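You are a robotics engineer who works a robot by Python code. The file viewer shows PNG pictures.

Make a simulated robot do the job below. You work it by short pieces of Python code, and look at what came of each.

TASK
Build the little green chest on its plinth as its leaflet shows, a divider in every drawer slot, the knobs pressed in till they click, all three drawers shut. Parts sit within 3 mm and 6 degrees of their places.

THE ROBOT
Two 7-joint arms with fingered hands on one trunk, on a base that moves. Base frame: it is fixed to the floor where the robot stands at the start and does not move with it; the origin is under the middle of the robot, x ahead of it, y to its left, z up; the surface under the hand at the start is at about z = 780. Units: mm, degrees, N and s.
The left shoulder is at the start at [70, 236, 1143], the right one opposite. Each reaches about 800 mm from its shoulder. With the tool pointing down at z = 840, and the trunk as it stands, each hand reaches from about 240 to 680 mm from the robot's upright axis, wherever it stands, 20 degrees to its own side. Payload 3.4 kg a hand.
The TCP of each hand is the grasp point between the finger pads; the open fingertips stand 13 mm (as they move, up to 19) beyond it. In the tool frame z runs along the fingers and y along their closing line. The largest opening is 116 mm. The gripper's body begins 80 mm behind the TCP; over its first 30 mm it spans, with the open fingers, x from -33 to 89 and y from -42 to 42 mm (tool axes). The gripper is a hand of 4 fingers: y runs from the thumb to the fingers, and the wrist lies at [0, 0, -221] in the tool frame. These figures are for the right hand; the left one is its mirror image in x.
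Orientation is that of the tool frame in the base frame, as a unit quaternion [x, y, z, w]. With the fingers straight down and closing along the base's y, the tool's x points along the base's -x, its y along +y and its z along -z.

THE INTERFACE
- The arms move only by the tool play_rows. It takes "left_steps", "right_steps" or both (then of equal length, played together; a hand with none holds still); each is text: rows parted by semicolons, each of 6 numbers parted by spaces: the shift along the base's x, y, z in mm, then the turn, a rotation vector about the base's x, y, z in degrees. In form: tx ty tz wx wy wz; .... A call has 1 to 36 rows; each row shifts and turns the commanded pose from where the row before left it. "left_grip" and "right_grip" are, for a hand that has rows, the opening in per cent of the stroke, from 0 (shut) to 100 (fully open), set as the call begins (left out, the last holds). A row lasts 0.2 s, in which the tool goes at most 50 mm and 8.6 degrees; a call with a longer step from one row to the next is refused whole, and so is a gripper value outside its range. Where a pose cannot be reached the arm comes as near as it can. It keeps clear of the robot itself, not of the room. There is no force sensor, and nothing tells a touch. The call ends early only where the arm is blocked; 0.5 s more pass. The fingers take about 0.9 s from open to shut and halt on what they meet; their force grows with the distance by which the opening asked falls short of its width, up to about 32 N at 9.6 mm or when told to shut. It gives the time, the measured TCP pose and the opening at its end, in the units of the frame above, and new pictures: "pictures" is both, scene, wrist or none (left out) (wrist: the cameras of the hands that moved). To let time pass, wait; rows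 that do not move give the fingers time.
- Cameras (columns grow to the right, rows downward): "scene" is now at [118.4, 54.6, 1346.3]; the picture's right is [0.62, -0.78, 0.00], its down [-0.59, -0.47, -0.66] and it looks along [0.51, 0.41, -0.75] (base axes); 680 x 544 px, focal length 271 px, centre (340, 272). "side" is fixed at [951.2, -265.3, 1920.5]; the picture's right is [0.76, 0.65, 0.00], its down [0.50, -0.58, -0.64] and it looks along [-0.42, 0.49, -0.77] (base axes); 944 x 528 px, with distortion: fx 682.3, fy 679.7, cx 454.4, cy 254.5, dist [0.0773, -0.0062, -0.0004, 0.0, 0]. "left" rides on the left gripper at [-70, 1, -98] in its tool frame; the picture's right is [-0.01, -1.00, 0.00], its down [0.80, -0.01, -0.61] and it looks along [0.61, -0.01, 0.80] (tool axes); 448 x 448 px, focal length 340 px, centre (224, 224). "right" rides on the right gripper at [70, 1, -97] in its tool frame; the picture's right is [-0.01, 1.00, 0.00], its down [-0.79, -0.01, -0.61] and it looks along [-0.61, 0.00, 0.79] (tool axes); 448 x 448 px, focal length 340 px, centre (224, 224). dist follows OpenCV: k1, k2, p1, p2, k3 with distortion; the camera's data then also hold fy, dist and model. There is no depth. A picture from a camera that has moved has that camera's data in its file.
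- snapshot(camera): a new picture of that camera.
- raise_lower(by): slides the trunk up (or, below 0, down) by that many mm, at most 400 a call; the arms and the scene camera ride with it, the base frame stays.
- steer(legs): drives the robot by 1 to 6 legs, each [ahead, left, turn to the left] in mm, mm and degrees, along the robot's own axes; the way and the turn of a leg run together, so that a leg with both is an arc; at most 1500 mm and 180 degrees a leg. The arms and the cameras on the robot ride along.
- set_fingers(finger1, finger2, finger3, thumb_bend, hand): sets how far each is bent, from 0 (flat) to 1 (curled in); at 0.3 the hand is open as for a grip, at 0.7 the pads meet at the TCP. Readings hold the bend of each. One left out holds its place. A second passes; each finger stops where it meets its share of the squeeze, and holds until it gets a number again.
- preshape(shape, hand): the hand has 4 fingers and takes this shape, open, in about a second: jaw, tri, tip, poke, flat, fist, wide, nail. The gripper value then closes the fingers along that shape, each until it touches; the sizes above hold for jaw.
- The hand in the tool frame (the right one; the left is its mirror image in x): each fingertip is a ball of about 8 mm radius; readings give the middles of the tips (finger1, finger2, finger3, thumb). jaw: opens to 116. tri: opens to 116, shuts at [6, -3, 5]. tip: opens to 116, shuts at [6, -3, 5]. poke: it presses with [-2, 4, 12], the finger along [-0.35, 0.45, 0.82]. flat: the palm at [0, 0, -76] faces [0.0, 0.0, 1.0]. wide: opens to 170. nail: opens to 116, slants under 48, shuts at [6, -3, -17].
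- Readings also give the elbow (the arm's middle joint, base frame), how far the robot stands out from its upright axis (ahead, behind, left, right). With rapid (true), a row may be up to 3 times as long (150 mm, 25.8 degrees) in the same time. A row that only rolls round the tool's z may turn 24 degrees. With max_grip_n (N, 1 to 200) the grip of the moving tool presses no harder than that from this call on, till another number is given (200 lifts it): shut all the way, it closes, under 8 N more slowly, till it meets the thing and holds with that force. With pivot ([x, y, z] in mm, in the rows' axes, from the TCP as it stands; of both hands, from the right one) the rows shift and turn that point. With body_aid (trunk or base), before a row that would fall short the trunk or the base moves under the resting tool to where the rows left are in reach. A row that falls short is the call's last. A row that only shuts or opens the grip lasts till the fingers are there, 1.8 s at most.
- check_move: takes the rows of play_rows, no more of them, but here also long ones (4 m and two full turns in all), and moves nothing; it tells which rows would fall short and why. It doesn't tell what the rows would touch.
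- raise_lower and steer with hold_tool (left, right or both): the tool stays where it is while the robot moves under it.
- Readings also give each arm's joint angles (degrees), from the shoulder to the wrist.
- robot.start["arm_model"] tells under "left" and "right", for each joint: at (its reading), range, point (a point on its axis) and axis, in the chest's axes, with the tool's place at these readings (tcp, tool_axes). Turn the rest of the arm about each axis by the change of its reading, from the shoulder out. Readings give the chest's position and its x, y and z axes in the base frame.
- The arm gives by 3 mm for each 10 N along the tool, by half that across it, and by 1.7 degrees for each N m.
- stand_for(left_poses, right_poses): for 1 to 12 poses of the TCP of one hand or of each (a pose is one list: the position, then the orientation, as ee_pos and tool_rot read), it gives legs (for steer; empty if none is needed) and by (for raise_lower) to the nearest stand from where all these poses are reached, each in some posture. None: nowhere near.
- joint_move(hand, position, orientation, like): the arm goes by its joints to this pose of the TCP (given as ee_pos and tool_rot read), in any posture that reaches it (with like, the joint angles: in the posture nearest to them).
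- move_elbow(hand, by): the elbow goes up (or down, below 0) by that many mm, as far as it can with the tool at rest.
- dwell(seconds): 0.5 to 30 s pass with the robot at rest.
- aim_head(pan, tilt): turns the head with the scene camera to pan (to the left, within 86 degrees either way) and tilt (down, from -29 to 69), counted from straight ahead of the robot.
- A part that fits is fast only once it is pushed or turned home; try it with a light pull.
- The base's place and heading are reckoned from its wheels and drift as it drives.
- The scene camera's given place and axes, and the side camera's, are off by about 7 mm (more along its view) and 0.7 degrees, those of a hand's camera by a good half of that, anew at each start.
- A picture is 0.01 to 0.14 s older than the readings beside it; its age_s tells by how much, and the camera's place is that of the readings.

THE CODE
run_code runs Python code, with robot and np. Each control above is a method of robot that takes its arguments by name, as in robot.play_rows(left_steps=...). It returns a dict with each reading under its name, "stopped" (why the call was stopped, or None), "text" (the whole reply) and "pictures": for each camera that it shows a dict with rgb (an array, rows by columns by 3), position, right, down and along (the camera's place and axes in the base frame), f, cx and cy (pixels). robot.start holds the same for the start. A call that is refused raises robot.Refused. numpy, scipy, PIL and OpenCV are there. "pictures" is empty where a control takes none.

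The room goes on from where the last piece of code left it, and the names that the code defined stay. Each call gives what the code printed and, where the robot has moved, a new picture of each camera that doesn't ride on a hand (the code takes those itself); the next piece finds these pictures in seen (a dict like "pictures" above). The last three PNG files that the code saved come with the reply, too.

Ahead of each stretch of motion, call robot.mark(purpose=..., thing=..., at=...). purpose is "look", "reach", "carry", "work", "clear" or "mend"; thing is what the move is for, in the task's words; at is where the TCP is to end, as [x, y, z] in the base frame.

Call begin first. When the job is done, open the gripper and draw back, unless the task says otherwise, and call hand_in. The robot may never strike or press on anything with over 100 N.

Request:
begin()

```text
The code runs in /workdir/runs/start0.
time: 0.0
left_ee_pos: [344.2, 454.7, 1082.6]
left_tool_rot: [0.0, 1.0, -0.001, -0.001]
left_width: 116.0
left_shape: jaw
left_bend: [0.3, 0.3, 0.3, 0.3]
left_fingertips: [[-18.7, 66.3, 5.2], [18.6, 65.8, 5.5], [18.8, -66.6, 4.4], [-18.5, -66.1, 5.8]]
left_joint angles: [30.7, 110.5, -13.4, 108.9, -66.9, 101.3, -76.6]
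left_elbow: [47.2, 495.5, 1234.6]
right_ee_pos: [472.0, 42.2, 1106.6]
right_tool_rot: [0.0, 1.0, -0.001, -0.001]
right_width: 115.9
right_shape: jaw
right_bend: [0.3, 0.3, 0.3, 0.3]
right_fingertips: [[19.1, 66.6, 4.6], [-19.2, 66.4, 5.0], [-18.5, -65.3, 5.1], [19.3, -66.1, 4.6]]
right_joint angles: [108.9, 1.3, -81.0, 64.0, -76.6, 106.3, 156.1]
right_elbow: [325.5, -215.9, 1237.3]
trunk travel left (down, up): [-650.0, 290.0]
robot x, y, heading: [-1.7, -3.0, 0.2]
stands out: [520.0, 263.0, 564.0, 290.0]
chest position: [2.7, 1.6, 1142.9]
chest axes: [[1.0, 0.0, -0.0022], [0.0, 1.0, -0.0018], [0.0022, 0.0018, 1.0]]
head pan, tilt: [38.6, 48.6]
at 0 s; pictures: scene, side
```

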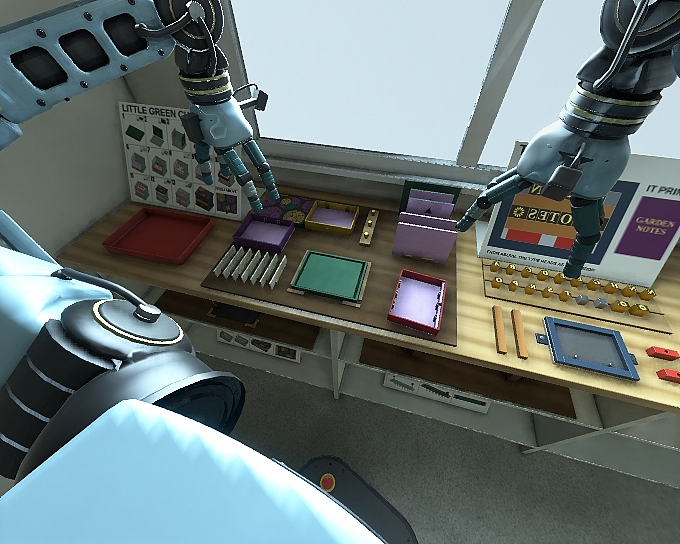

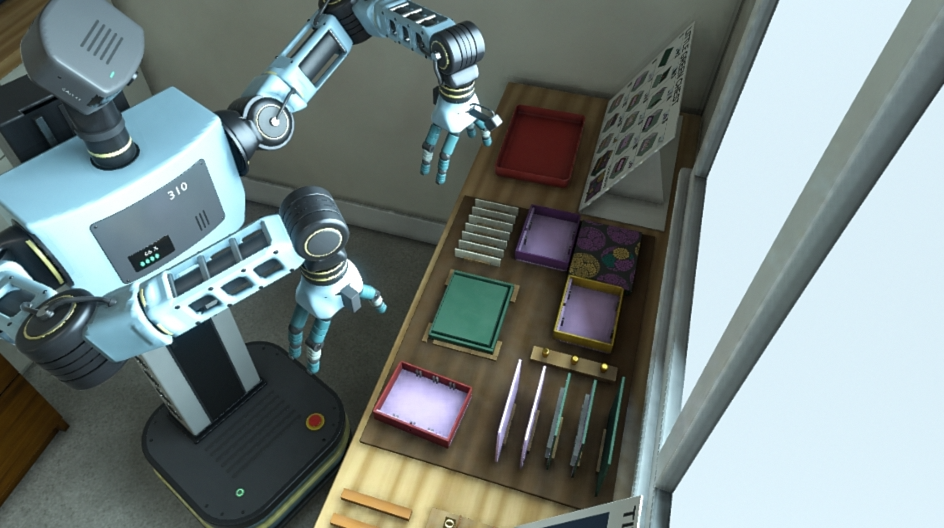

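```python
import numpy as np, cv2, os, json
from PIL import Image
print(robot.start.keys())
print({k:v for k,v in robot.start.items() if k not in ('pictures','text')})
def save(img,name,scale=1,crop=None):
    if crop is not None:
        x0,y0,x1,y1=crop; img=img[y0:y1,x0:x1]
    if scale!=1: img=cv2.resize(img,None,fx=scale,fy=scale,interpolation=cv2.INTER_CUBIC)
    Image.fromarray(img).save(name)
P={}
for c in ['scene','side','left','right']:
    r=robot.snapshot(camera=c)
    P[c]=r['pictures'][c]
    print(c,{k:v for k,v in P[c].items() if k!='rgb'})
save(P['left']['rgb'],'l.png',2)
save(P['right']['rgb'],'r.png',2)
save(P['scene']['rgb'],'s.png',7,(105,90,260,230))
print(os.getcwd())
```

```text
dict_keys(['stopped', 'text', 'time', 'left_ee_pos', 'left_tool_rot', 'left_width', 'left_shape', 'left_bend', 'left_fingertips', 'left_joint angles', 'left_elbow', 'right_ee_pos', 'right_tool_rot', 'right_width', 'right_shape', 'right_bend', 'right_fingertips', 'right_joint angles', 'right_elbow', 'trunk travel left (down, up)', 'robot x, y, heading', 'stands out', 'chest position', 'chest axes', 'head pan, tilt', 'pictures', 'arm_model'])
{'stopped': None, 'time': 0.0, 'left_ee_pos': [344.2, 454.7, 1082.6], 'left_tool_rot': [0.0, 1.0, -0.001, -0.001], 'left_width': 116.0, 'left_shape': 'jaw', 'left_bend': [0.3, 0.3, 0.3, 0.3], 'left_fingertips': [[-18.7, 66.3, 5.2], [18.6, 65.8, 5.5], [18.8, -66.6, 4.4], [-18.5, -66.1, 5.8]], 'left_joint angles': [30.7, 110.5, -13.4, 108.9, -66.9, 101.3, -76.6], 'left_elbow': [47.2, 495.5, 1234.6], 'right_ee_pos': [472.0, 42.2, 1106.6], 'right_tool_rot': [0.0, 1.0, -0.001, -0.001], 'right_width': 115.9, 'right_shape': 'jaw', 'right_bend': [0.3, 0.3, 0.3, 0.3], 'right_fingertips': [[19.1, 66.6, 4.6], [-19.2, 66.4, 5.0], [-18.5, -65.3, 5.1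], [19.3, -66.1, 4.6]], 'right_joint angles': [108.9, 1.3, -81.0, 64.0, -76.6, 106.3, 156.1], 'right_elbow': [325.5, -215.9, 1237.3], 'trunk travel left (down, up)': [-650.0, 290.0], 'robot x, y, heading': [-1.7, -3.0, 0.2], 'stands out': [520.0, 263.0, 564.0, 290.0], 'chest position': [2.7, 1.6, 1142.9], 'chest axes': [[1.0, 0.0, -0.0022], [0.0, 1.0, -0.0018], [0.0022, 0.0018, 1.0]], 'head pan, tilt': [38.6, 48.6], 'arm_model': {'left': {'at': [30.7, 110.46, -13.37, 108.94, -66.94, 101.25, -76.58], 'range': [[-66.0, 170.0], [-23.0, 147.0], [-147.0, 147.0], [2.0, 144.0], [-164.0, 164.0], [-115.0, 115.0], [-172.0, 172.0]], 'point': [[67.4, 167.1, 0.5], [67.4, 234.0, 0.7], [52.7, 310.9, 25.4], [45.6, 492.4, 92.2], [142.1, 496.4, 122.5], [338.9, 449.4, 163.3], [339.0, 449.5, 108.3]], 'axis': [[0.0, -1.0, -0.0018], [0.8587, -0.0009, 0.5125], [0.1791, -0.9364, -0.3018], [0.2685, 0.3417, -0.9006], [-0.9534, 0.228, -0.1977], [0.232, 0.9727, 0.0032], [-0.0033, -0.0025, 1.0]], 'slides': [False, False, False, False, False, False, False], 'tcp': [339.6, 450.0, -58.1], 'tool_axes': [[-1.0, -0.0001, -0.0033], [-0.0001, 1.0, 0.0025], [0.0033, 0.0025, -1.0]]}, 'right': {'at': [108.92, 1.31, -80.95, 64.01, -76.6, 106.33, 156.14], 'range': [[-66.0, 170.0], [-23.0, 147.0], [-147.0, 147.0], [2.0, 144.0], [-164.0, 164.0], [-115.0, 115.0], [-172.0, 172.0]], 'point': [[67.4, -171.2, -0.1], [67.4, -238.1, -0.2], [145.0, -240.1, 26.6], [325.0, -216.2, 93.6], [387.3, -144.1, 127.7], [467.2, 36.9, 186.5], [467.4, 37.1, 131.5]], 'axis': [[0.0, -1.0, -0.0018], [0.3264, 0.0017, -0.9452], [0.945, -0.0234, 0.3263], [-0.3258, -0.1589, 0.932], [0.387, 0.877, 0.2848], [-0.9146, 0.4043, -0.0021], [0.0034, 0.0026, -1.0]], 'slides': [False, False, False, False, False, False, False], 'tcp': [468.0, 37.5, -35.0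], 'tool_axes': [[-1.0, -0.0001, -0.0034], [-0.0001, 1.0, 0.0026], [0.0034, 0.0026, -1.0]]}}}
scene {'position': array([ 118.4,   54.6, 1346.3]), 'right': array([ 0.6242, -0.7813,  0.    ]), 'down': array([-0.5879, -0.4697, -0.6586]), 'along': array([ 0.5145,  0.4111, -0.7525]), 'f': 271.2, 'cx': 340.0, 'cy': 272.0, 'age_s': 0.053}
side {'position': array([ 951.2, -265.3, 1920.5]), 'right': array([0.7573, 0.6531, 0.    ]), 'down': array([ 0.5006, -0.5804, -0.6423]), 'along': array([-0.4195,  0.4864, -0.7665]), 'f': 682.3, 'cx': 454.4, 'cy': 254.5, 'fy': 679.7, 'dist': array([ 0.0773, -0.0062, -0.0004,  0.    ,  0.    ]), 'model': 'radial', 'age_s': 0.109}
left {'position': array([ 415.7,  455.7, 1179.1]), 'right': array([ 0.0081, -1.    ,  0.0016]), 'down': array([-0.7942, -0.0054,  0.6076]), 'along': array([-0.6076, -0.0063, -0.7942]), 'f': 340.5, 'cx': 224.0, 'cy': 224.0, 'age_s': 0.051}
right {'position': array([ 402.1,   40.5, 1203.2]), 'right': array([ 0.0084,  1.    , -0.0014]), 'down': array([ 0.7957, -0.0058,  0.6057]), 'along': array([ 0.6057, -0.0062, -0.7957]), 'f': 340.5, 'cx': 224.0, 'cy': 224.0, 'age_s': 0.052}
/workdir/runs/start0
at 0 s; pictures: l.png, r.png, s.png
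```

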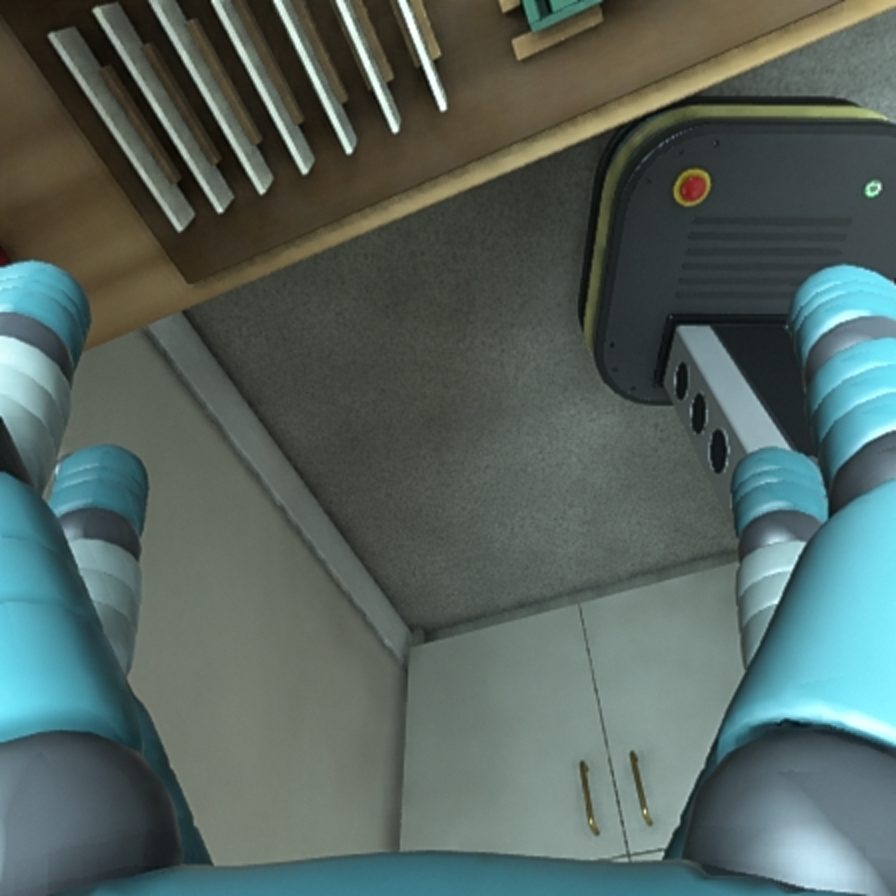

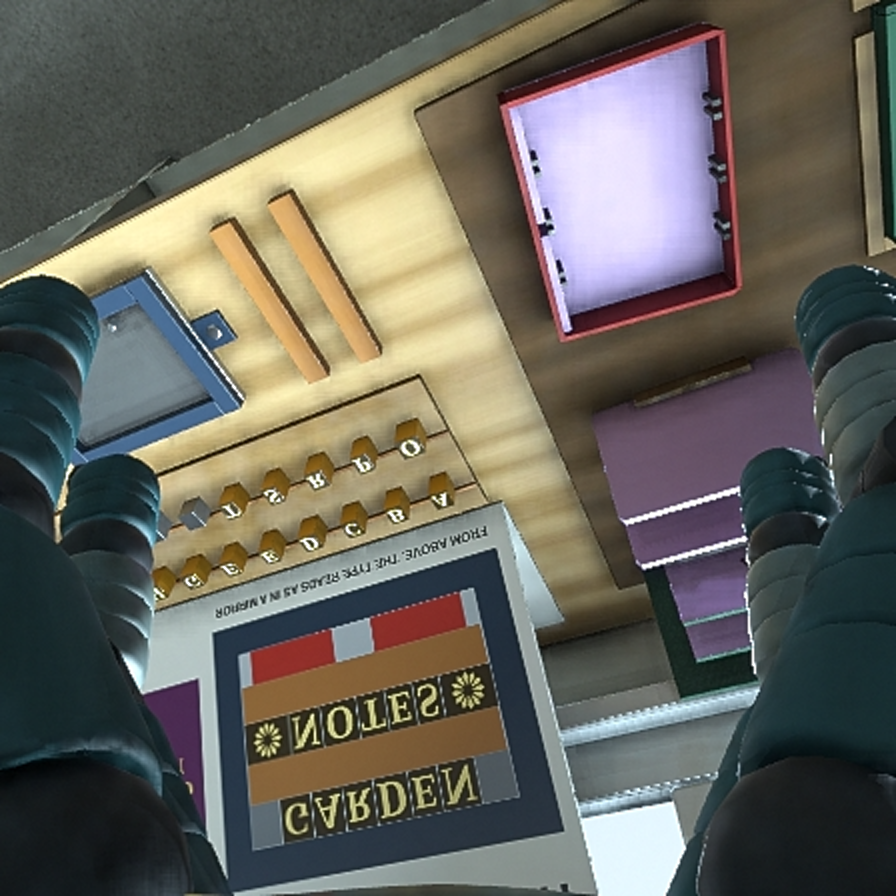

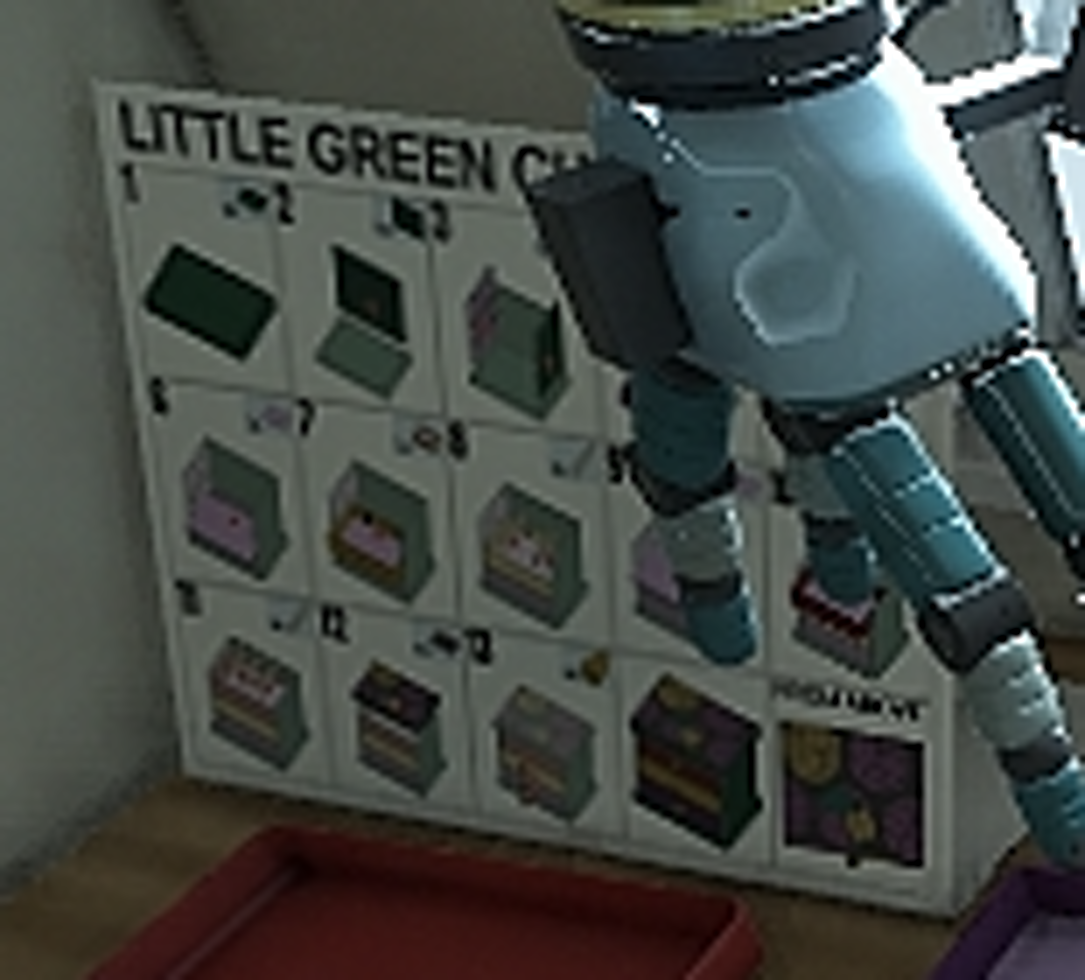

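```python
save(P['side']['rgb'],'a.png',4,(350,180,680,520))
save(P['scene']['rgb'],'b.png',5,(190,165,480,355))
save(P['side']['rgb'],'c.png',6,(560,10,720,230))
```

```text
at 0 s; pictures: a.png, b.png, c.png
```

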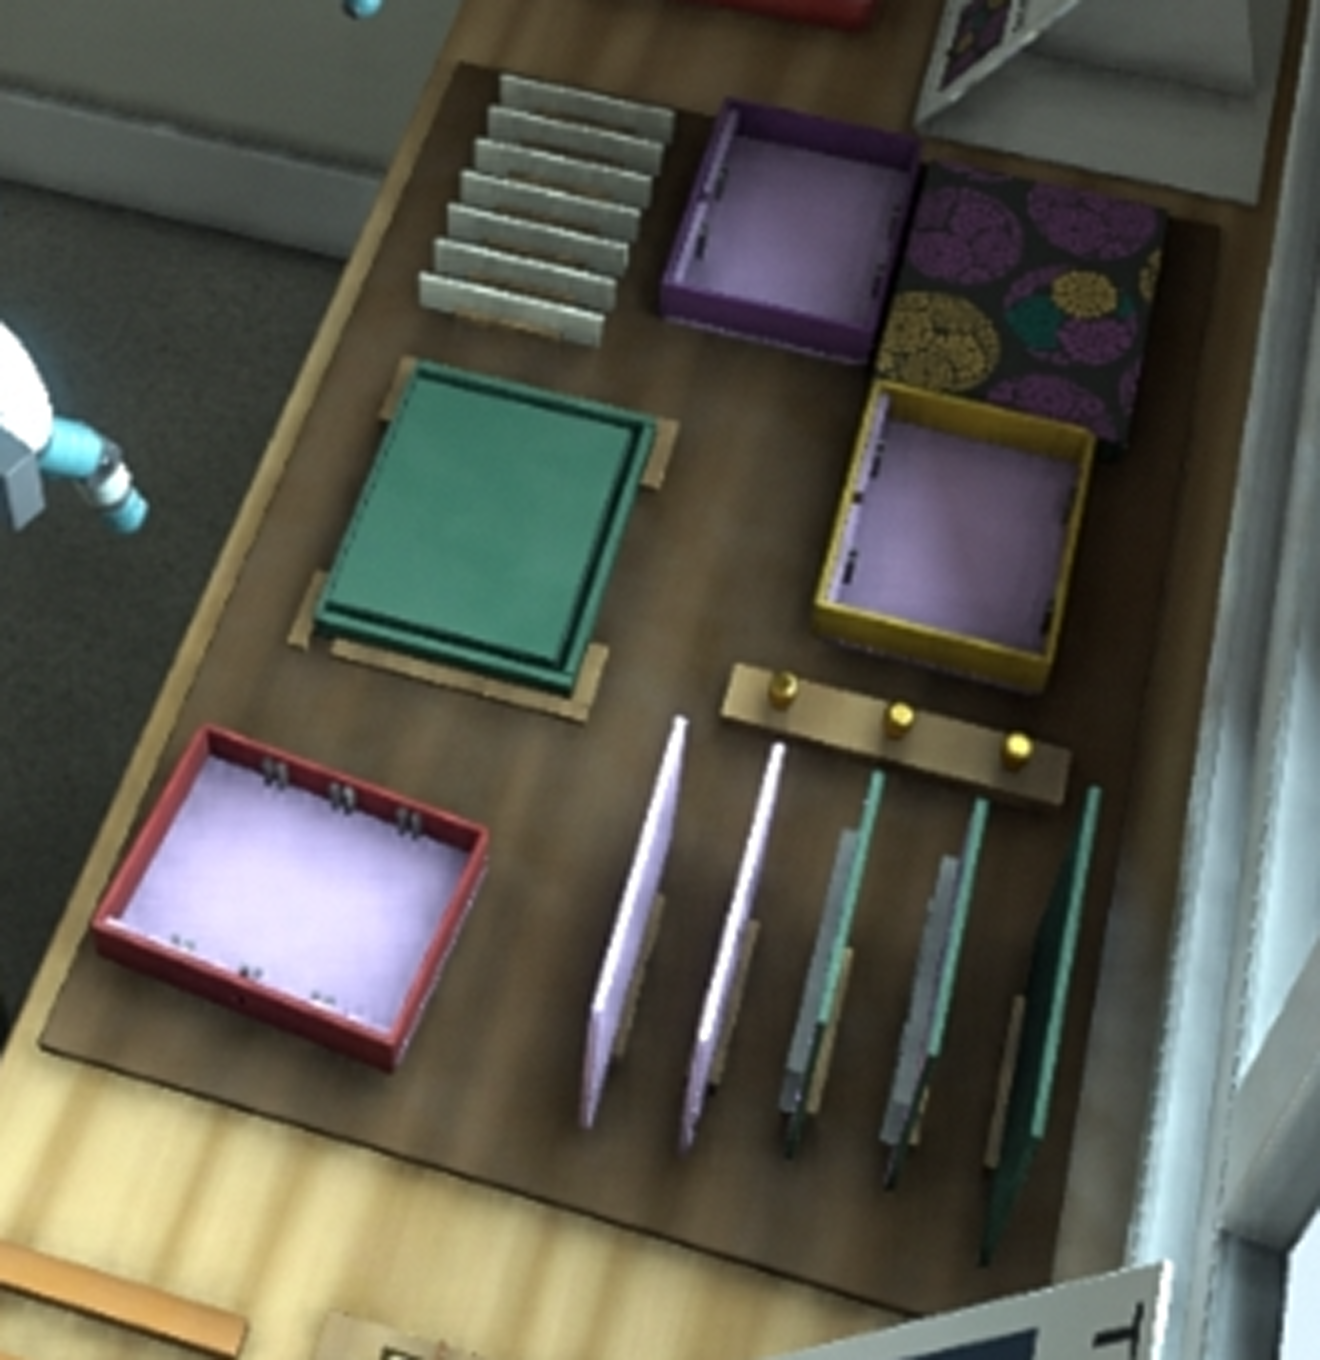

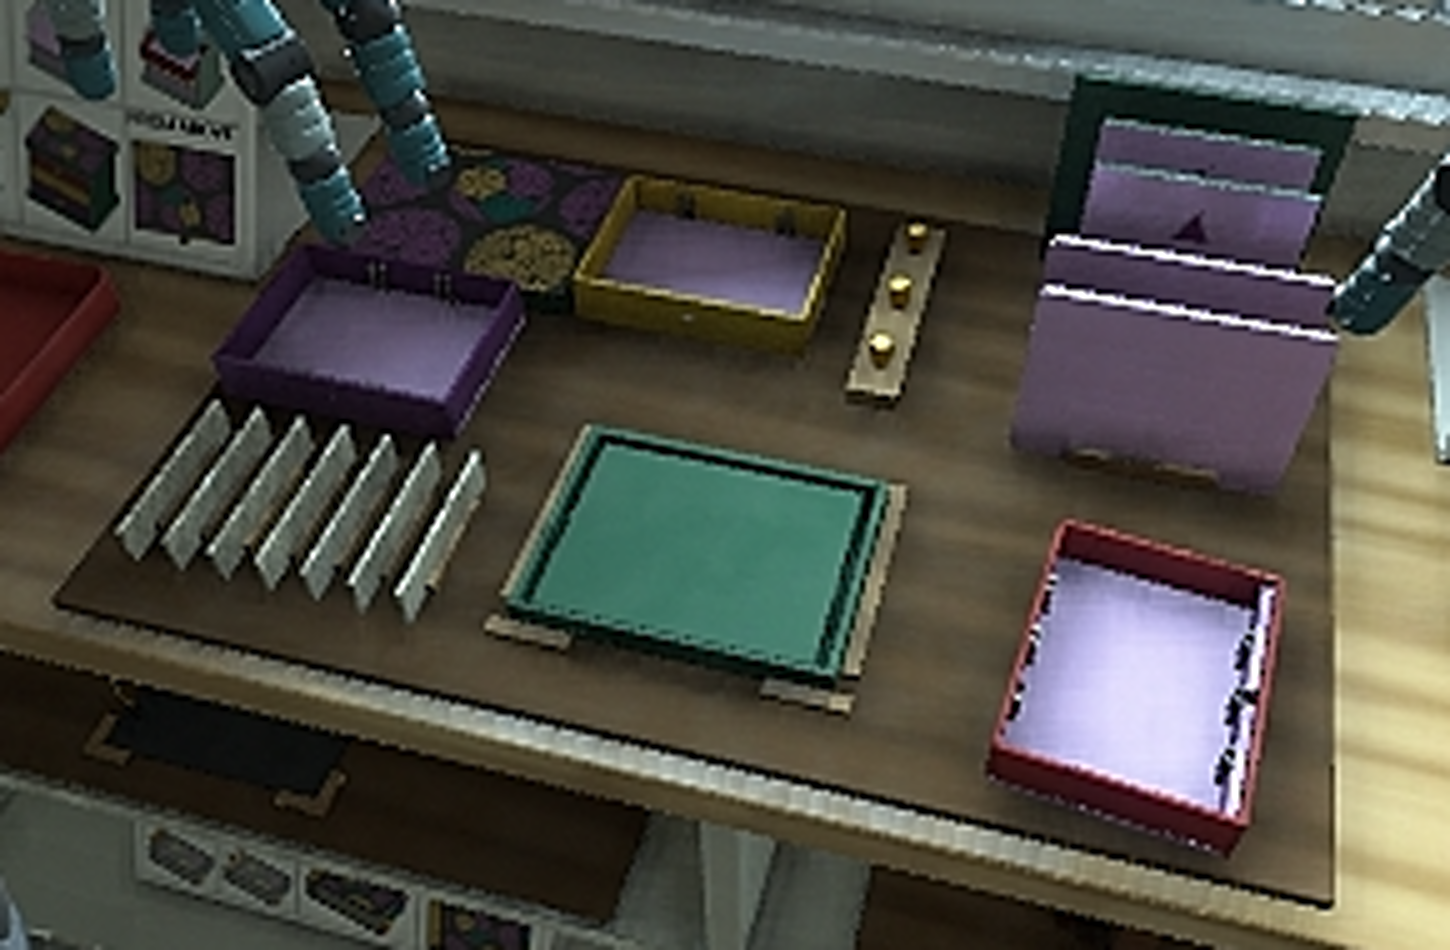

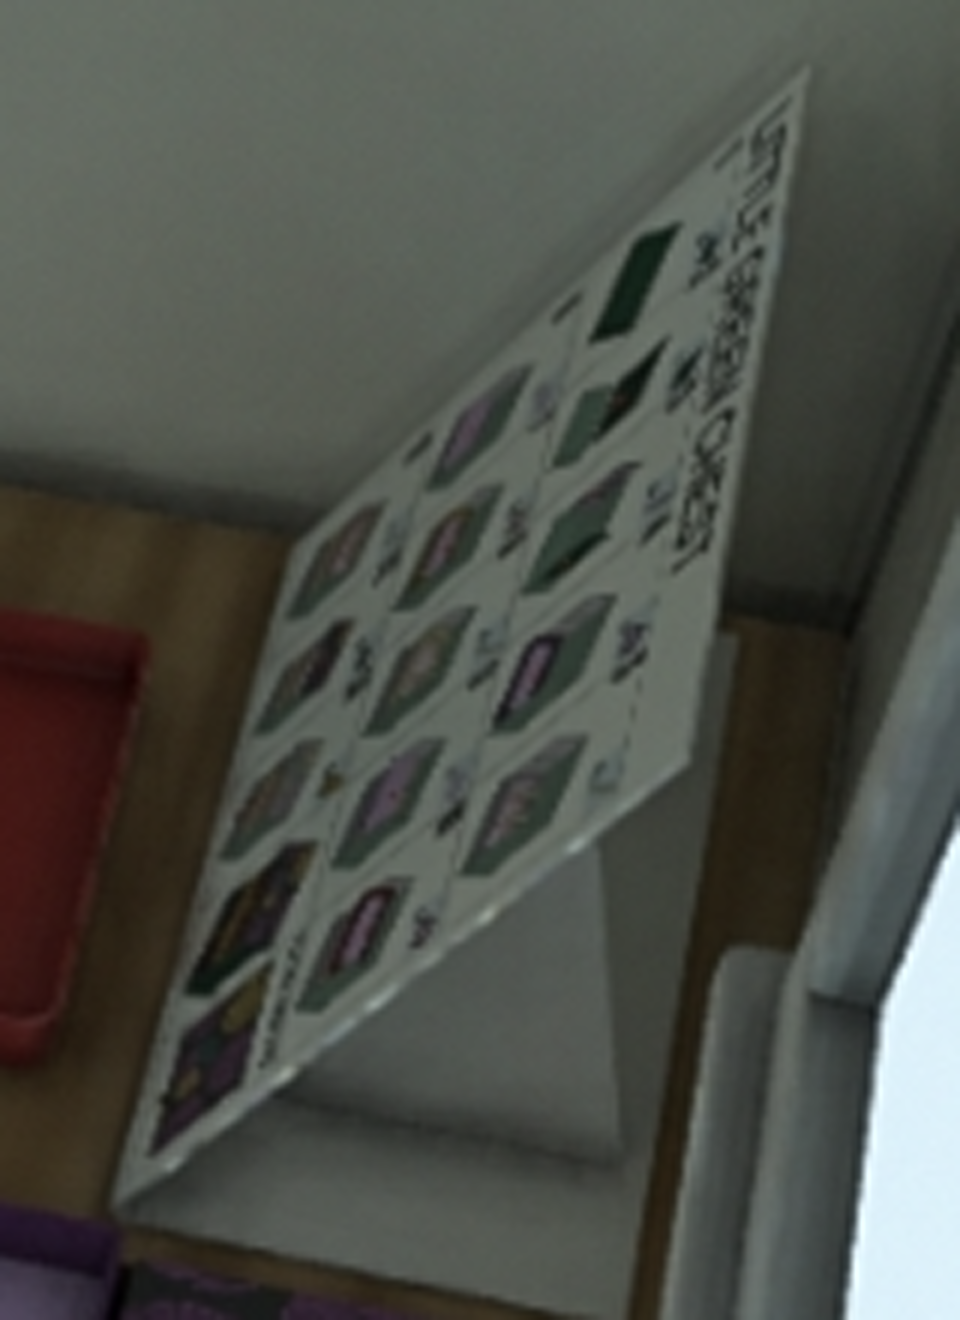

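```python
from scipy.spatial.transform import Rotation as Rot
from scipy.optimize import least_squares
def camR(c):
    M=np.array([c['right'],c['down'],c['along']],float)
    u,s,vt=np.linalg.svd(M); return u@vt
def proj(c,X):
    X=np.asarray(X,float); q=(X-np.asarray(c['position']))@camR(c).T
    x=q[...,0]/q[...,2]; y=q[...,1]/q[...,2]
    if 'dist' in c:
        k1,k2,p1,p2,k3=c['dist']; r2=x*x+y*y; f=1+k1*r2+k2*r2*r2+k3*r2**3
        x,y=x*f+2*p1*x*y+p2*(r2+2*x*x), y*f+p1*(r2+2*y*y)+2*p2*x*y
    return np.stack([c['f']*x+c['cx'],c.get('fy',c['f'])*y+c['cy']],-1)
def ray(c,uv):
    x=(uv[0]-c['cx'])/c['f']; y=(uv[1]-c['cy'])/c.get('fy',c['f'])
    if 'dist' in c:
        p=cv2.undistortPoints(np.array([[[x,y]]],float),np.eye(3),np.array(c['dist'],float))[0,0]; x,y=p
    d=camR(c).T@np.array([x,y,1.]); return np.asarray(c['position'],float),d/np.linalg.norm(d)
def onz(c,uv,z):
    o,d=ray(c,uv); return o+d*(z-o[2])/d[2]
def tri(obs):
    A=np.zeros((3,3));b=np.zeros(3);rs=[]
    for c,uv in obs:
        o,d=ray(c,uv);M=np.eye(3)-np.outer(d,d);A+=M;b+=M@o;rs.append((o,M))
    X=np.linalg.solve(A,b); return X,[float(np.linalg.norm(M@(X-o))) for o,M in rs]
np.set_printoptions(precision=1,suppress=True,linewidth=160)
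A_=lambda x,y:(350+(x+.5)/4-.5,180+(y+.5)/4-.5)
B_=lambda x,y:(190+(x+.5)/5-.5,165+(y+.5)/5-.5)
pairs={'mat_near_right':((40,1047),(1333,905)),'mat_near_left':((463,63),(55,603)),
'pl_fl':((415,361),(503,600)),'pl_fr':((316,617),(838,679)),'pl_br':((573,678),(890,483)),'pl_bl':((657,420),(590,426)),
'red1':((207,730),(988,752)),'red2':((95,925),(1247,824)),'red3':((395,1049),(1284,578)),'red4':((488,829),(1062,520)),
'k1':((784,685),(881,343)),'k2':((900,714),(899,286)),'k3':((1018,745),(917,232)),
'y1':((883,381),(577,278)),'y2':((815,602),(808,318)),'y3':((1052,660),(846,205)),'y4':((1095,430),(630,175)),
'p1':((728,101),(213,355)),'p2':((663,283),(450,407)),'p3':((876,337),(520,282)),'p4':((920,145),(302,245)),
's1l':((682,717),(1043,288)),'s1r':((597,1007),(1337,335)),'s2l':((779,744),(1052,238)),'s2r':((704,1037),(1340,284)),
'w1l':((879,772),(1091,166)),'w1r':((823,1020),(1318,198)),'w2l':((982,800),(1103,120)),'w2r':((934,1052),(1322,150)),'bl':((1094,789),(1077,76)),'br':((1037,1135),(1358,115)),
'd7n':((420,274),(396,592)),'d7f':((604,318),(476,450)),'d1n':((501,76),(117,529)),'d1f':((676,113),(218,400))}
T0={}
for k,(a,b) in pairs.items():
    X,e=tri([(P['side'],A_(*a)),(P['scene'],B_(*b))]);T0[k]=X;print(k,X,np.round(e,1))
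d=T0['mat_near_left']-T0['mat_near_right'];print(np.degrees(np.arctan2(d[1],d[0])),np.linalg.norm(d))
```

```text
mat_near_right [487.9  21.9 792.3] [2.4 2.4]
mat_near_left [234.7 606.  794.2] [3.1 3.1]
pl_fl [370.1 409.4 815.2] [5.4 5.4]
pl_fr [437.9 255.6 812.5] [1.8 1.8]
pl_br [555.1 307.1 818. ] [2.1 2.1]
pl_bl [488.4 461.2 814.4] [5.3 5.3]
red1 [444.2 175.1 817.8] [3.2 3.2]
red2 [478.7  68.1 825.2] [2.1 2.1]
red3 [616.1 111.8 826.2] [3.7 3.7]
red4 [579.5 216.7 828.3] [3.6 3.6]
k1 [634.5 367.  827.6] [5.1 5.1]
k2 [684.1 388.8 827.8] [4.7 4.7]
k3 [734.2 409.7 829.1] [4.8 4.8]
y1 [566.6 544.4 830.2] [4.2 4.2]
y2 [620.3 409.9 833.7] [4.4 4.4]
y3 [722.1 455.9 835. ] [5.4 5.4]
y4 [664.2 587.7 832.1] [5.6 5.6]
p1 [386.2 655.7 829.7] [6.2 6.2]
p2 [441.8 523.4 828.8] [3.2 3.2]
p3 [545.2 570.8 826.1] [5.5 5.5]
p4 [485.  699.1 828.1] [6.6 6.6]
s1l [635.8 276.2 912.2] [4.4 4.4]
s1r [691.6 146.4 914.5] [3.2 3.2]
s2l [674.6 293.3 912.1] [5. 5.]
s2r [730.8 162.4 914.6] [1.8 1.8]
w1l [718.5 298.9 930.9] [4.8 4.8]
w1r [764.8 192.9 932.4] [4. 4.]
w2l [758.  314.1 933.5] [4.8 4.8]
w2r [804.4 208.6 934.7] [3.8 3.8]
bl [789.3 348.3 933.5] [4.7 4.7]
br [851.1 207.2 933.7] [4. 4.]
d7n [337.4 450.3 822.7] [4.4 4.4]
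d7f [430.2 490.  823.6] [4.9 4.9]
d1n [275.7 591.  824.6] [5. 5.]
d1f [367.9 632.1 823.6] [4.3 4.3]
113.42861442301822 636.597210956038
at 0 s; pictures: none, as the robot has not moved
```

```python
TH=np.radians(23.4)
def toT(X):
    X=np.asarray(X,float);c,s=np.cos(TH),np.sin(TH)
    return np.stack([c*X[...,0]+s*X[...,1],-s*X[...,0]+c*X[...,1],X[...,2]],-1)
def frT(X):
    X=np.asarray(X,float);c,s=np.cos(TH),np.sin(TH)
    return np.stack([c*X[...,0]-s*X[...,1],s*X[...,0]+c*X[...,1],X[...,2]],-1)
for k,X in T0.items(): print(k,toT(X))
def ortho(c,z,u0,u1,v0,v1,s=2):
    # picture: up = +u, left = +v
    us=u1-(np.arange(int((u1-u0)*s))+.5)/s; vs=v1-(np.arange(int((v1-v0)*s))+.5)/s
    U,V=np.meshgrid(us,vs,indexing='ij')
    uv=proj(c,frT(np.stack([U,V,np.full_like(U,z)],-1))).astype(np.float32)
    return cv2.remap(c['rgb'],uv[...,0],uv[...,1],cv2.INTER_CUBIC)
def gam(im,g=0.6): return (255*(im/255.)**g).astype(np.uint8)
save(gam(P['scene']['rgb']),'a.png',3,(140,270,680,544))
save(gam(P['side']['rgb']),'b.png',3,(120,250,460,528))
save(gam(ortho(P['side'],825,400,950,-230,560,1.8)),'c.png')
```

```text
mat_near_right [ 456.4 -173.6  792.3]
mat_near_left [456.1 463.  794.2]
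pl_fl [502.2 228.8 815.2]
pl_fr [503.4  60.7 812.5]
pl_br [631.4  61.4 818. ]
pl_bl [631.4 229.3 814.4]
red1 [477.2 -15.7 817.8]
red2 [ 466.4 -127.6  825.2]
red3 [ 609.9 -142.1  826.2]
red4 [617.9 -31.2 828.3]
k1 [728.1  84.8 827.6]
k2 [782.3  85.2 827.8]
k3 [836.5  84.4 829.1]
y1 [736.2 274.6 830.2]
y2 [732.1 129.9 833.7]
y3 [843.8 131.6 835. ]
y4 [842.9 275.6 832.1]
p1 [614.9 448.4 829.7]
p2 [613.3 304.9 828.8]
p3 [727.1 307.3 826.1]
p4 [722.7 449.  828.1]
s1l [693.2   1.  912.2]
s1r [ 692.8 -140.3  914.5]
s2l [735.6   1.2 912.1]
s2r [ 735.2 -141.2  914.6]
w1l [778.1 -11.  930.9]
w1r [ 778.5 -126.7  932.4]
w2l [820.4 -12.7 933.5]
w2r [ 821.1 -128.   934.7]
bl [862.7   6.2 933.5]
br [ 863.4 -147.9  933.7]
d7n [488.4 279.3 822.7]
d7f [589.4 278.9 823.6]
d1n [487.7 432.9 824.6]
d1f [588.7 434.  823.6]
at 0 s; pictures: a.png, b.png, c.png
```

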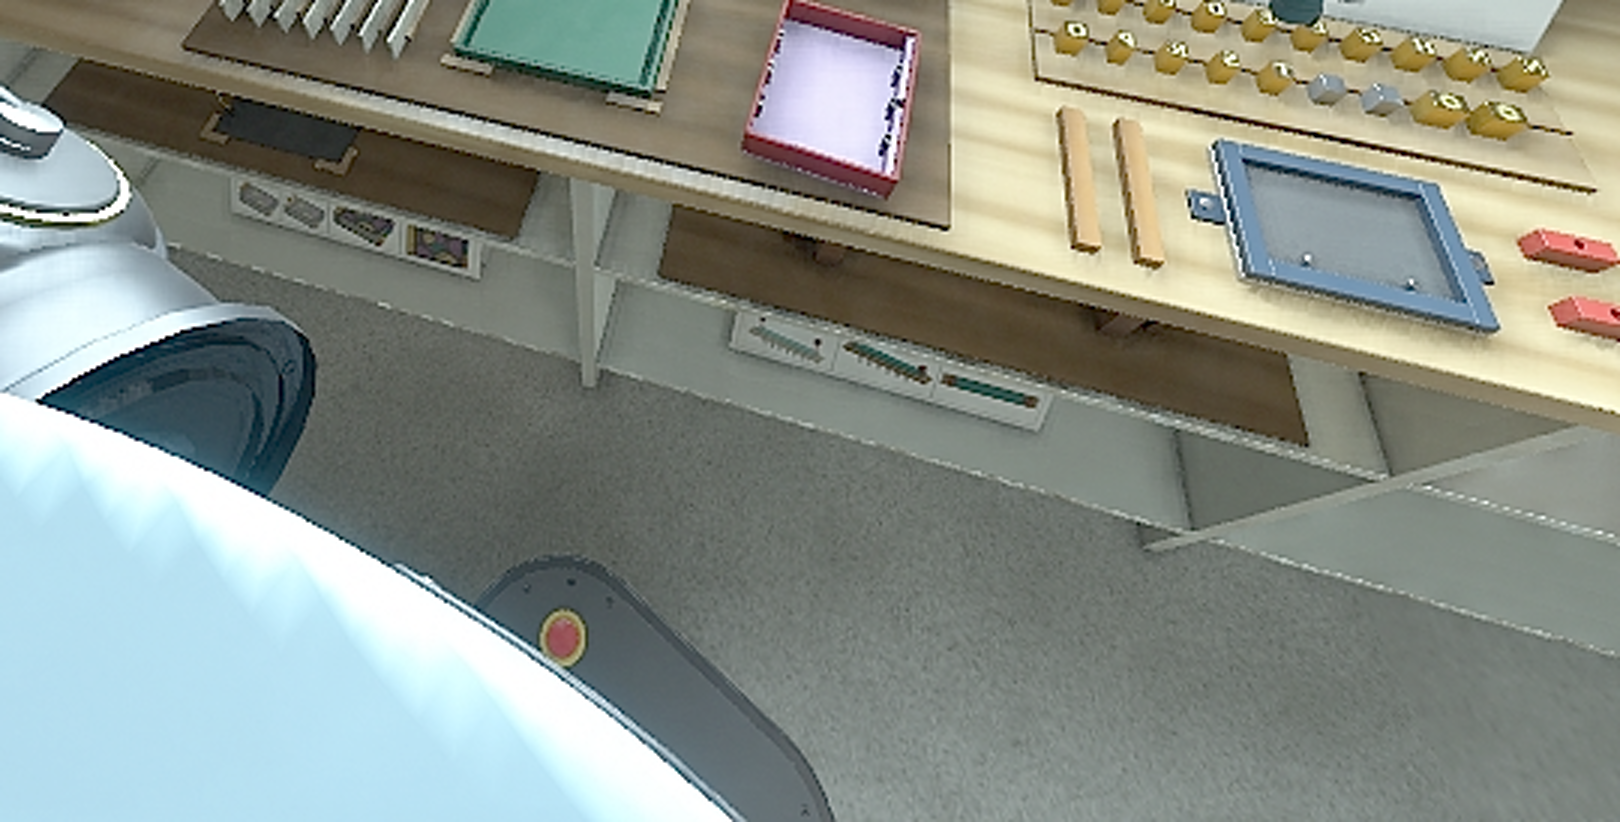

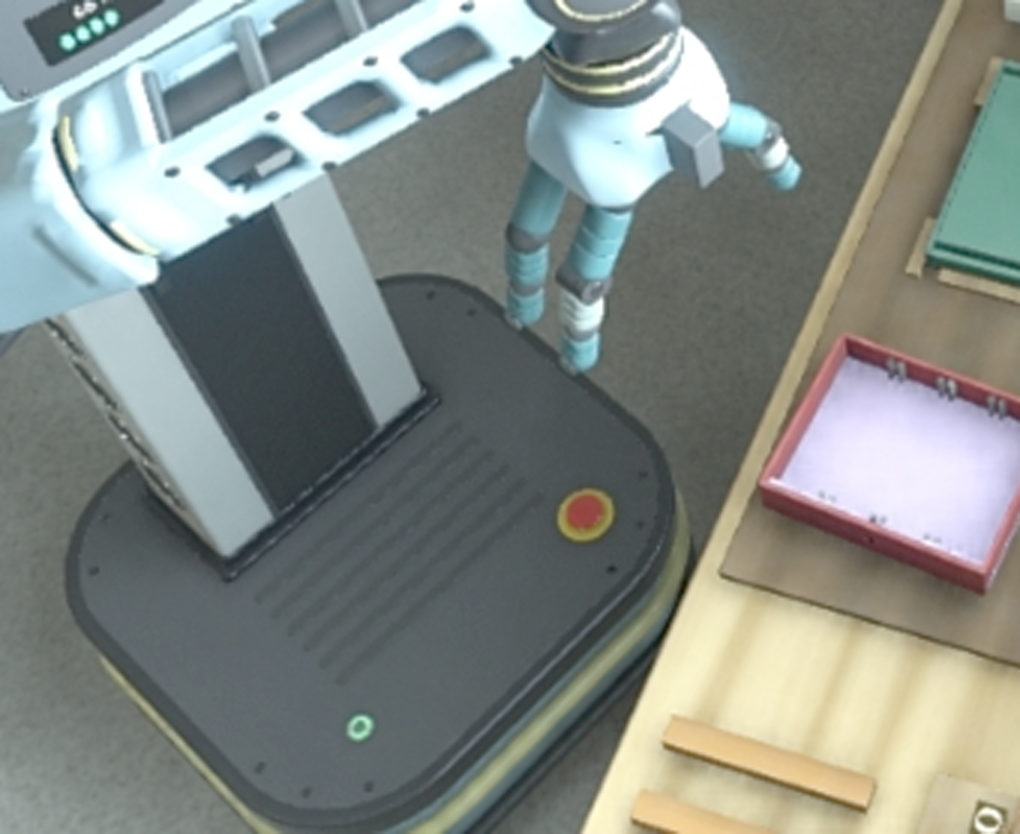

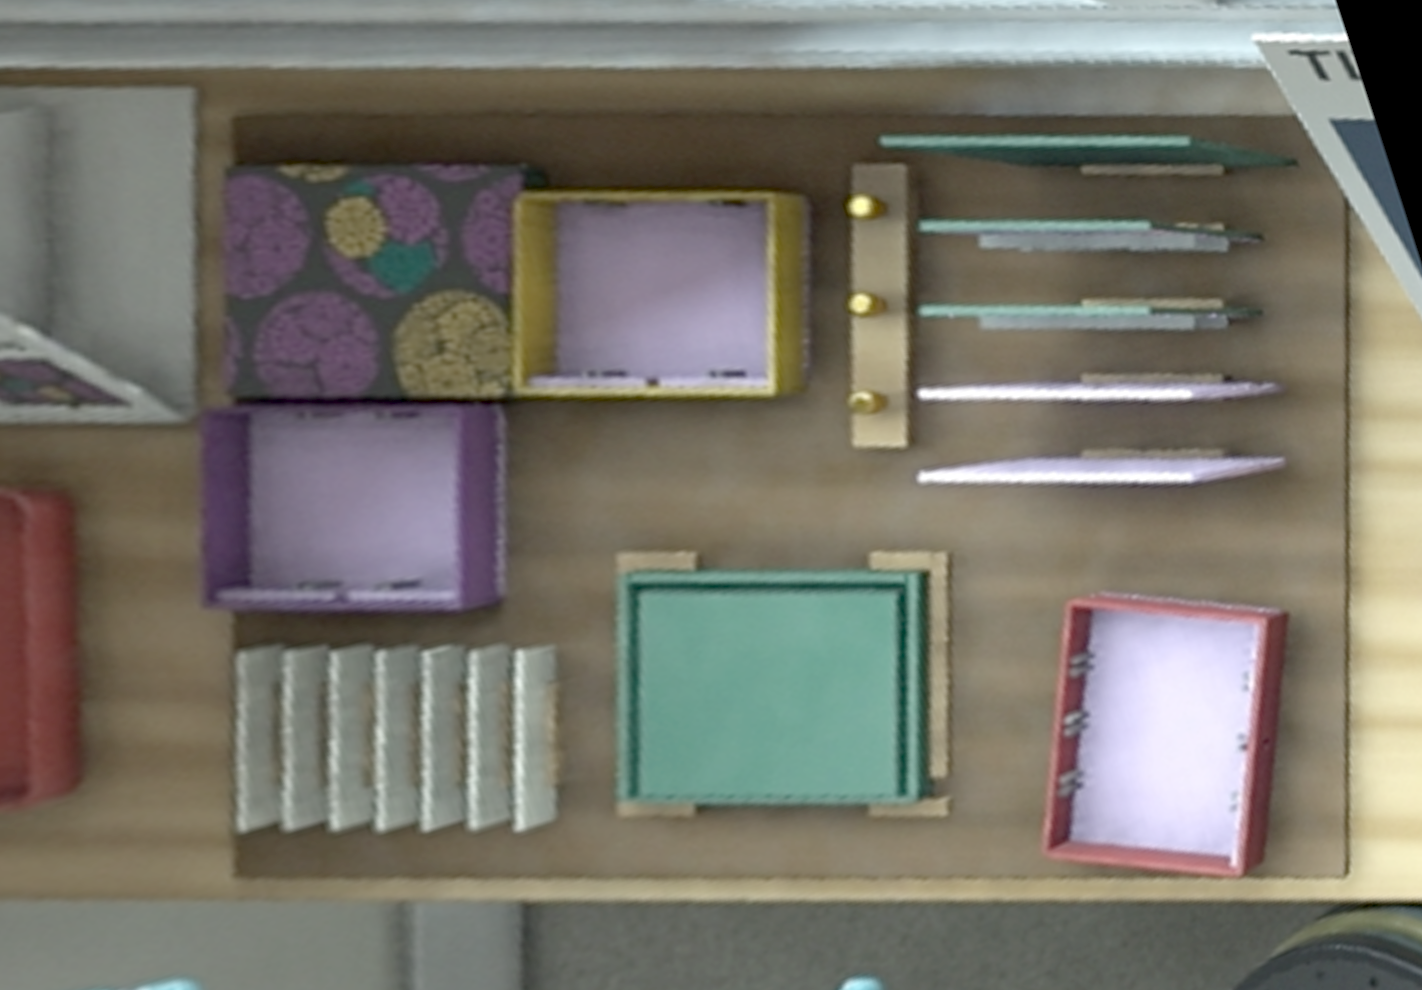

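```python
X,e=tri([(P['side'],(315,421.3)),(P['scene'],(327.3,482.3)),(P['left'],(345.5,93.5))]);print('estop',X,e)
zb=X[2]-20
for p in [(420,275),(660,460),(665,540),(350,826),(240,806),(68,580),(130,462)]:
    print(p,onz(P['side'],(120+p[0]/3,250+p[1]/3),zb))
for p in [(700,100),(800,98),(600,170),(580,300)]:
    print('l',p,onz(P['left'],(p[0]/2,p[1]/2),zb-80))
for p in [(590,385),(1148,548)]:
    print('foot',toT(onz(P['scene'],(140+p[0]/3,270+p[1]/3),0)))
for p in [(300,110),(900,225),(1500,395)]:
    print('edge',toT(onz(P['scene'],(140+p[0]/3,270+p[1]/3),790)))
def Rtool(zdir,ydir):
    z=np.asarray(zdir,float);z/=np.linalg.norm(z);y=np.asarray(ydir,float);y=y-z*(y@z);y/=np.linalg.norm(y)
    return Rot.from_matrix(np.stack([np.cross(y,z),y,z],1))
def pose(pT,zT,yT): return list(frT(pT))+list(Rtool(frT(zT),frT(yT)).as_quat())
for y in ([1,0,0],[-1,0,0]):
    r=robot.stand_for(right_poses=[pose([863,-70,920],[0,0,-1],y),pose([863,-70,960],[0,0,-1],y)]);print(r['text'])
    r=robot.stand_for(left_poses=[pose([863,-70,920],[0,0,-1],y),pose([863,-70,960],[0,0,-1],y)]);print(r['text'])
```

```text
estop [140.6 124.8 248.7] [8.049341933973164, 4.086011339058387, 4.303594125629846]
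(420, 275) [-185.5  188.9  228.7]
(660, 460) [136.  203.4 228.7]
(665, 540) [196.6 153.2 228.7]
(350, 826) [ 185.1 -174.3  228.7]
(240, 806) [ 105.5 -220.5  228.7]
(68, 580) [-166.9 -200.7  228.7]
(130, 462) [-223.8 -103.2  228.7]
l (700, 100) [230.2 107.1 148.7]
l (800, 98) [233.8 -29.2 148.7]
l (600, 170) [137.2 231.  148.7]
l (580, 300) [-66.6 234.4 148.7]
foot [504. 121.   0.]
foot [ 501.8 -684.7    0. ]
edge [426.8 337.8 790. ]
edge [ 451.6 -138.1  790. ]
edge [ 432.  -512.3  790. ]
legs: [[150.0, 150.0, 0.0], [0.0, 0.0, 60.0]]
by: 0.0
legs: [[225.0, -75.0, 0.0], [0.0, 0.0, -30.0]]
by: 0.0
legs: [[150.0, 150.0, 0.0], [0.0, 0.0, 60.0]]
by: 0.0
legs: [[225.0, -75.0, 0.0], [0.0, 0.0, -30.0]]
by: 0.0
at 0 s; pictures: scene, side
```

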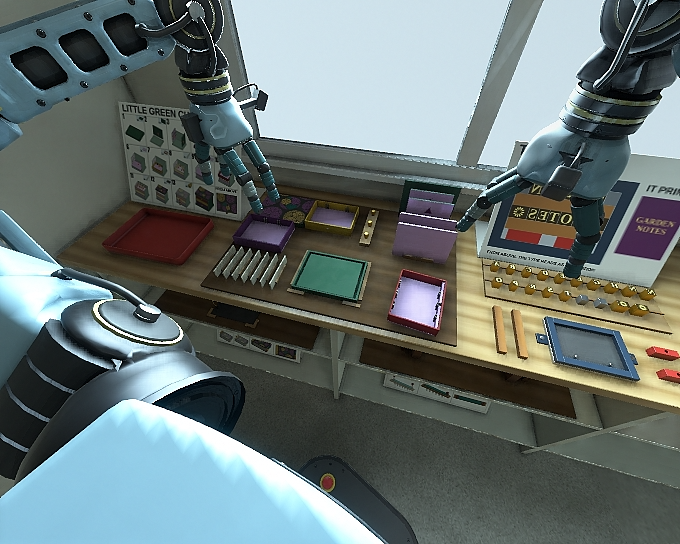

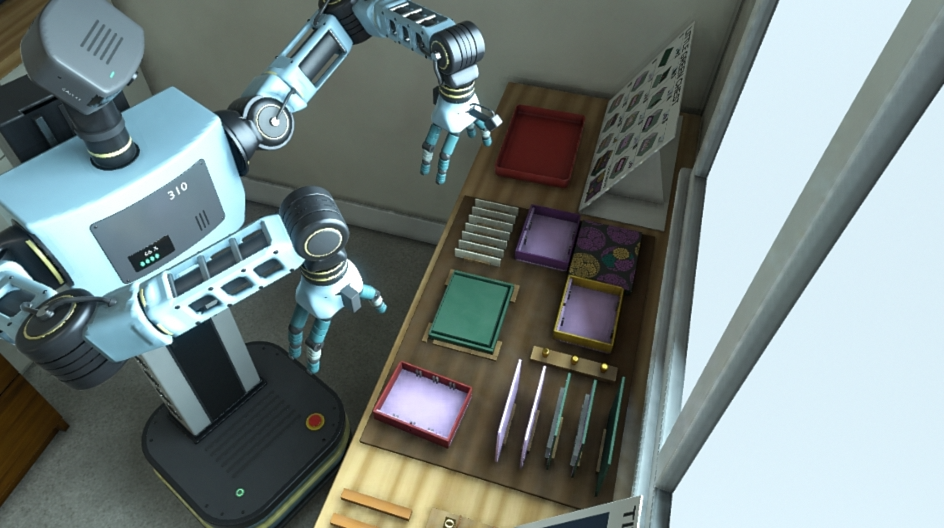

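```python
for k,(a,b) in {'leafTL':((694.5,21.5),(118.3,101.6)),'leafBL':((609,100),(130.5,201)),'leafBR':((579,211),(241,221)),'posterTL':((642,495.5),(516,141.5))}.items():
    X,e=tri([(P['side'],a),(P['scene'],b)]);print(k,toT(X),np.round(e,1))
print('leafTR',toT(onz(P['side'],(675,137),1080)))
print('posterBL',toT(onz(P['scene'],(477,256),790)),toT(onz(P['right'],(251,251),785)))
print('table left end',toT(onz(P['side'],(508,83),790)),toT(onz(P['side'],(702,115),790)))
AM=robot.start['arm_model']
def fk(side,q,full=False):
    m=AM[side];R=np.eye(3);t=np.zeros(3);pts=[];axs=[]
    for i in range(7):
        p=R@np.array(m['point'][i])+t;a=R@np.array(m['axis'][i]);a/=np.linalg.norm(a)
        pts.append(p);axs.append(a)
        Ri=Rot.from_rotvec(a*np.radians(q[i]-m['at'][i])).as_matrix()
        R=Ri@R;t=Ri@(t-p)+p
    X=R@np.array(m['tcp'])+t;Q=R@np.array(m['tool_axes']).T
    return (X,Q,np.array(pts),np.array(axs)) if full else (X,Q)
for s in ('left','right'):
    print(s,fk(s,[0,0,0,0,0,0,0],True)[2:], fk(s,[0,0,0,0,0,0,0]))
save(gam(P['side']['rgb']),'a.png',3,(0,0,520,400))
```

```text
leafTL [ 861.7  902.  1058.3] [7.8 7.8]
leafBL [714.7 909.9 799.3] [4.2 4.2]
leafBR [717.2 488.7 797.9] [3.7 3.7]
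posterTL [ 896.8 -236.7 1056. ] [2.3 2.3]
leafTR [ 862.9  446.  1080. ]
posterBL [ 762.5 -233.   790. ] [ 744.8 -233.9  785. ]
table left end [441.4 909.9 790. ] [951.8 920.9 790. ]
left (array([[  67.4,  167.1,    0.5],
       [  67.4,  234. ,    0.7],
       [  67.6,  234.1,  -81.4],
       [  96.8,  234.5, -272.7],
       [  68.3,  234.7, -369.9],
       [  68.8,  235. , -576.3],
       [  69. ,  235.1, -631.3]]), array([[ 0., -1., -0.],
       [ 1.,  0.,  0.],
       [-0., -0.,  1.],
       [-0., -1., -0.],
       [-0., -0.,  1.],
       [ 0., -1., -0.],
       [-0., -0.,  1.]])) (array([  69.5,  235.4, -797.7]), array([[-0.,  1.,  0.],
       [ 1.,  0.,  0.],
       [ 0.,  0., -1.]]))
right (array([[  67.4, -171.2,   -0.1],
       [  67.4, -238.1,   -0.2],
       [  67.6, -238. ,  -82.3],
       [  96.8, -237.7, -273.7],
       [  68.3, -237.5, -370.8],
       [  68.8, -237.1, -577.2],
       [  68.9, -237.1, -632.2]]), array([[ 0., -1., -0.],
       [-1.,  0., -0.],
       [ 0.,  0., -1.],
       [ 0., -1., -0.],
       [ 0.,  0., -1.],
       [ 0., -1., -0.],
       [ 0.,  0., -1.]])) (array([  69.3, -236.8, -798.7]), array([[ 0.,  1.,  0.],
       [ 1., -0.,  0.],
       [ 0.,  0., -1.]]))
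at 0 s; pictures: a.png
```

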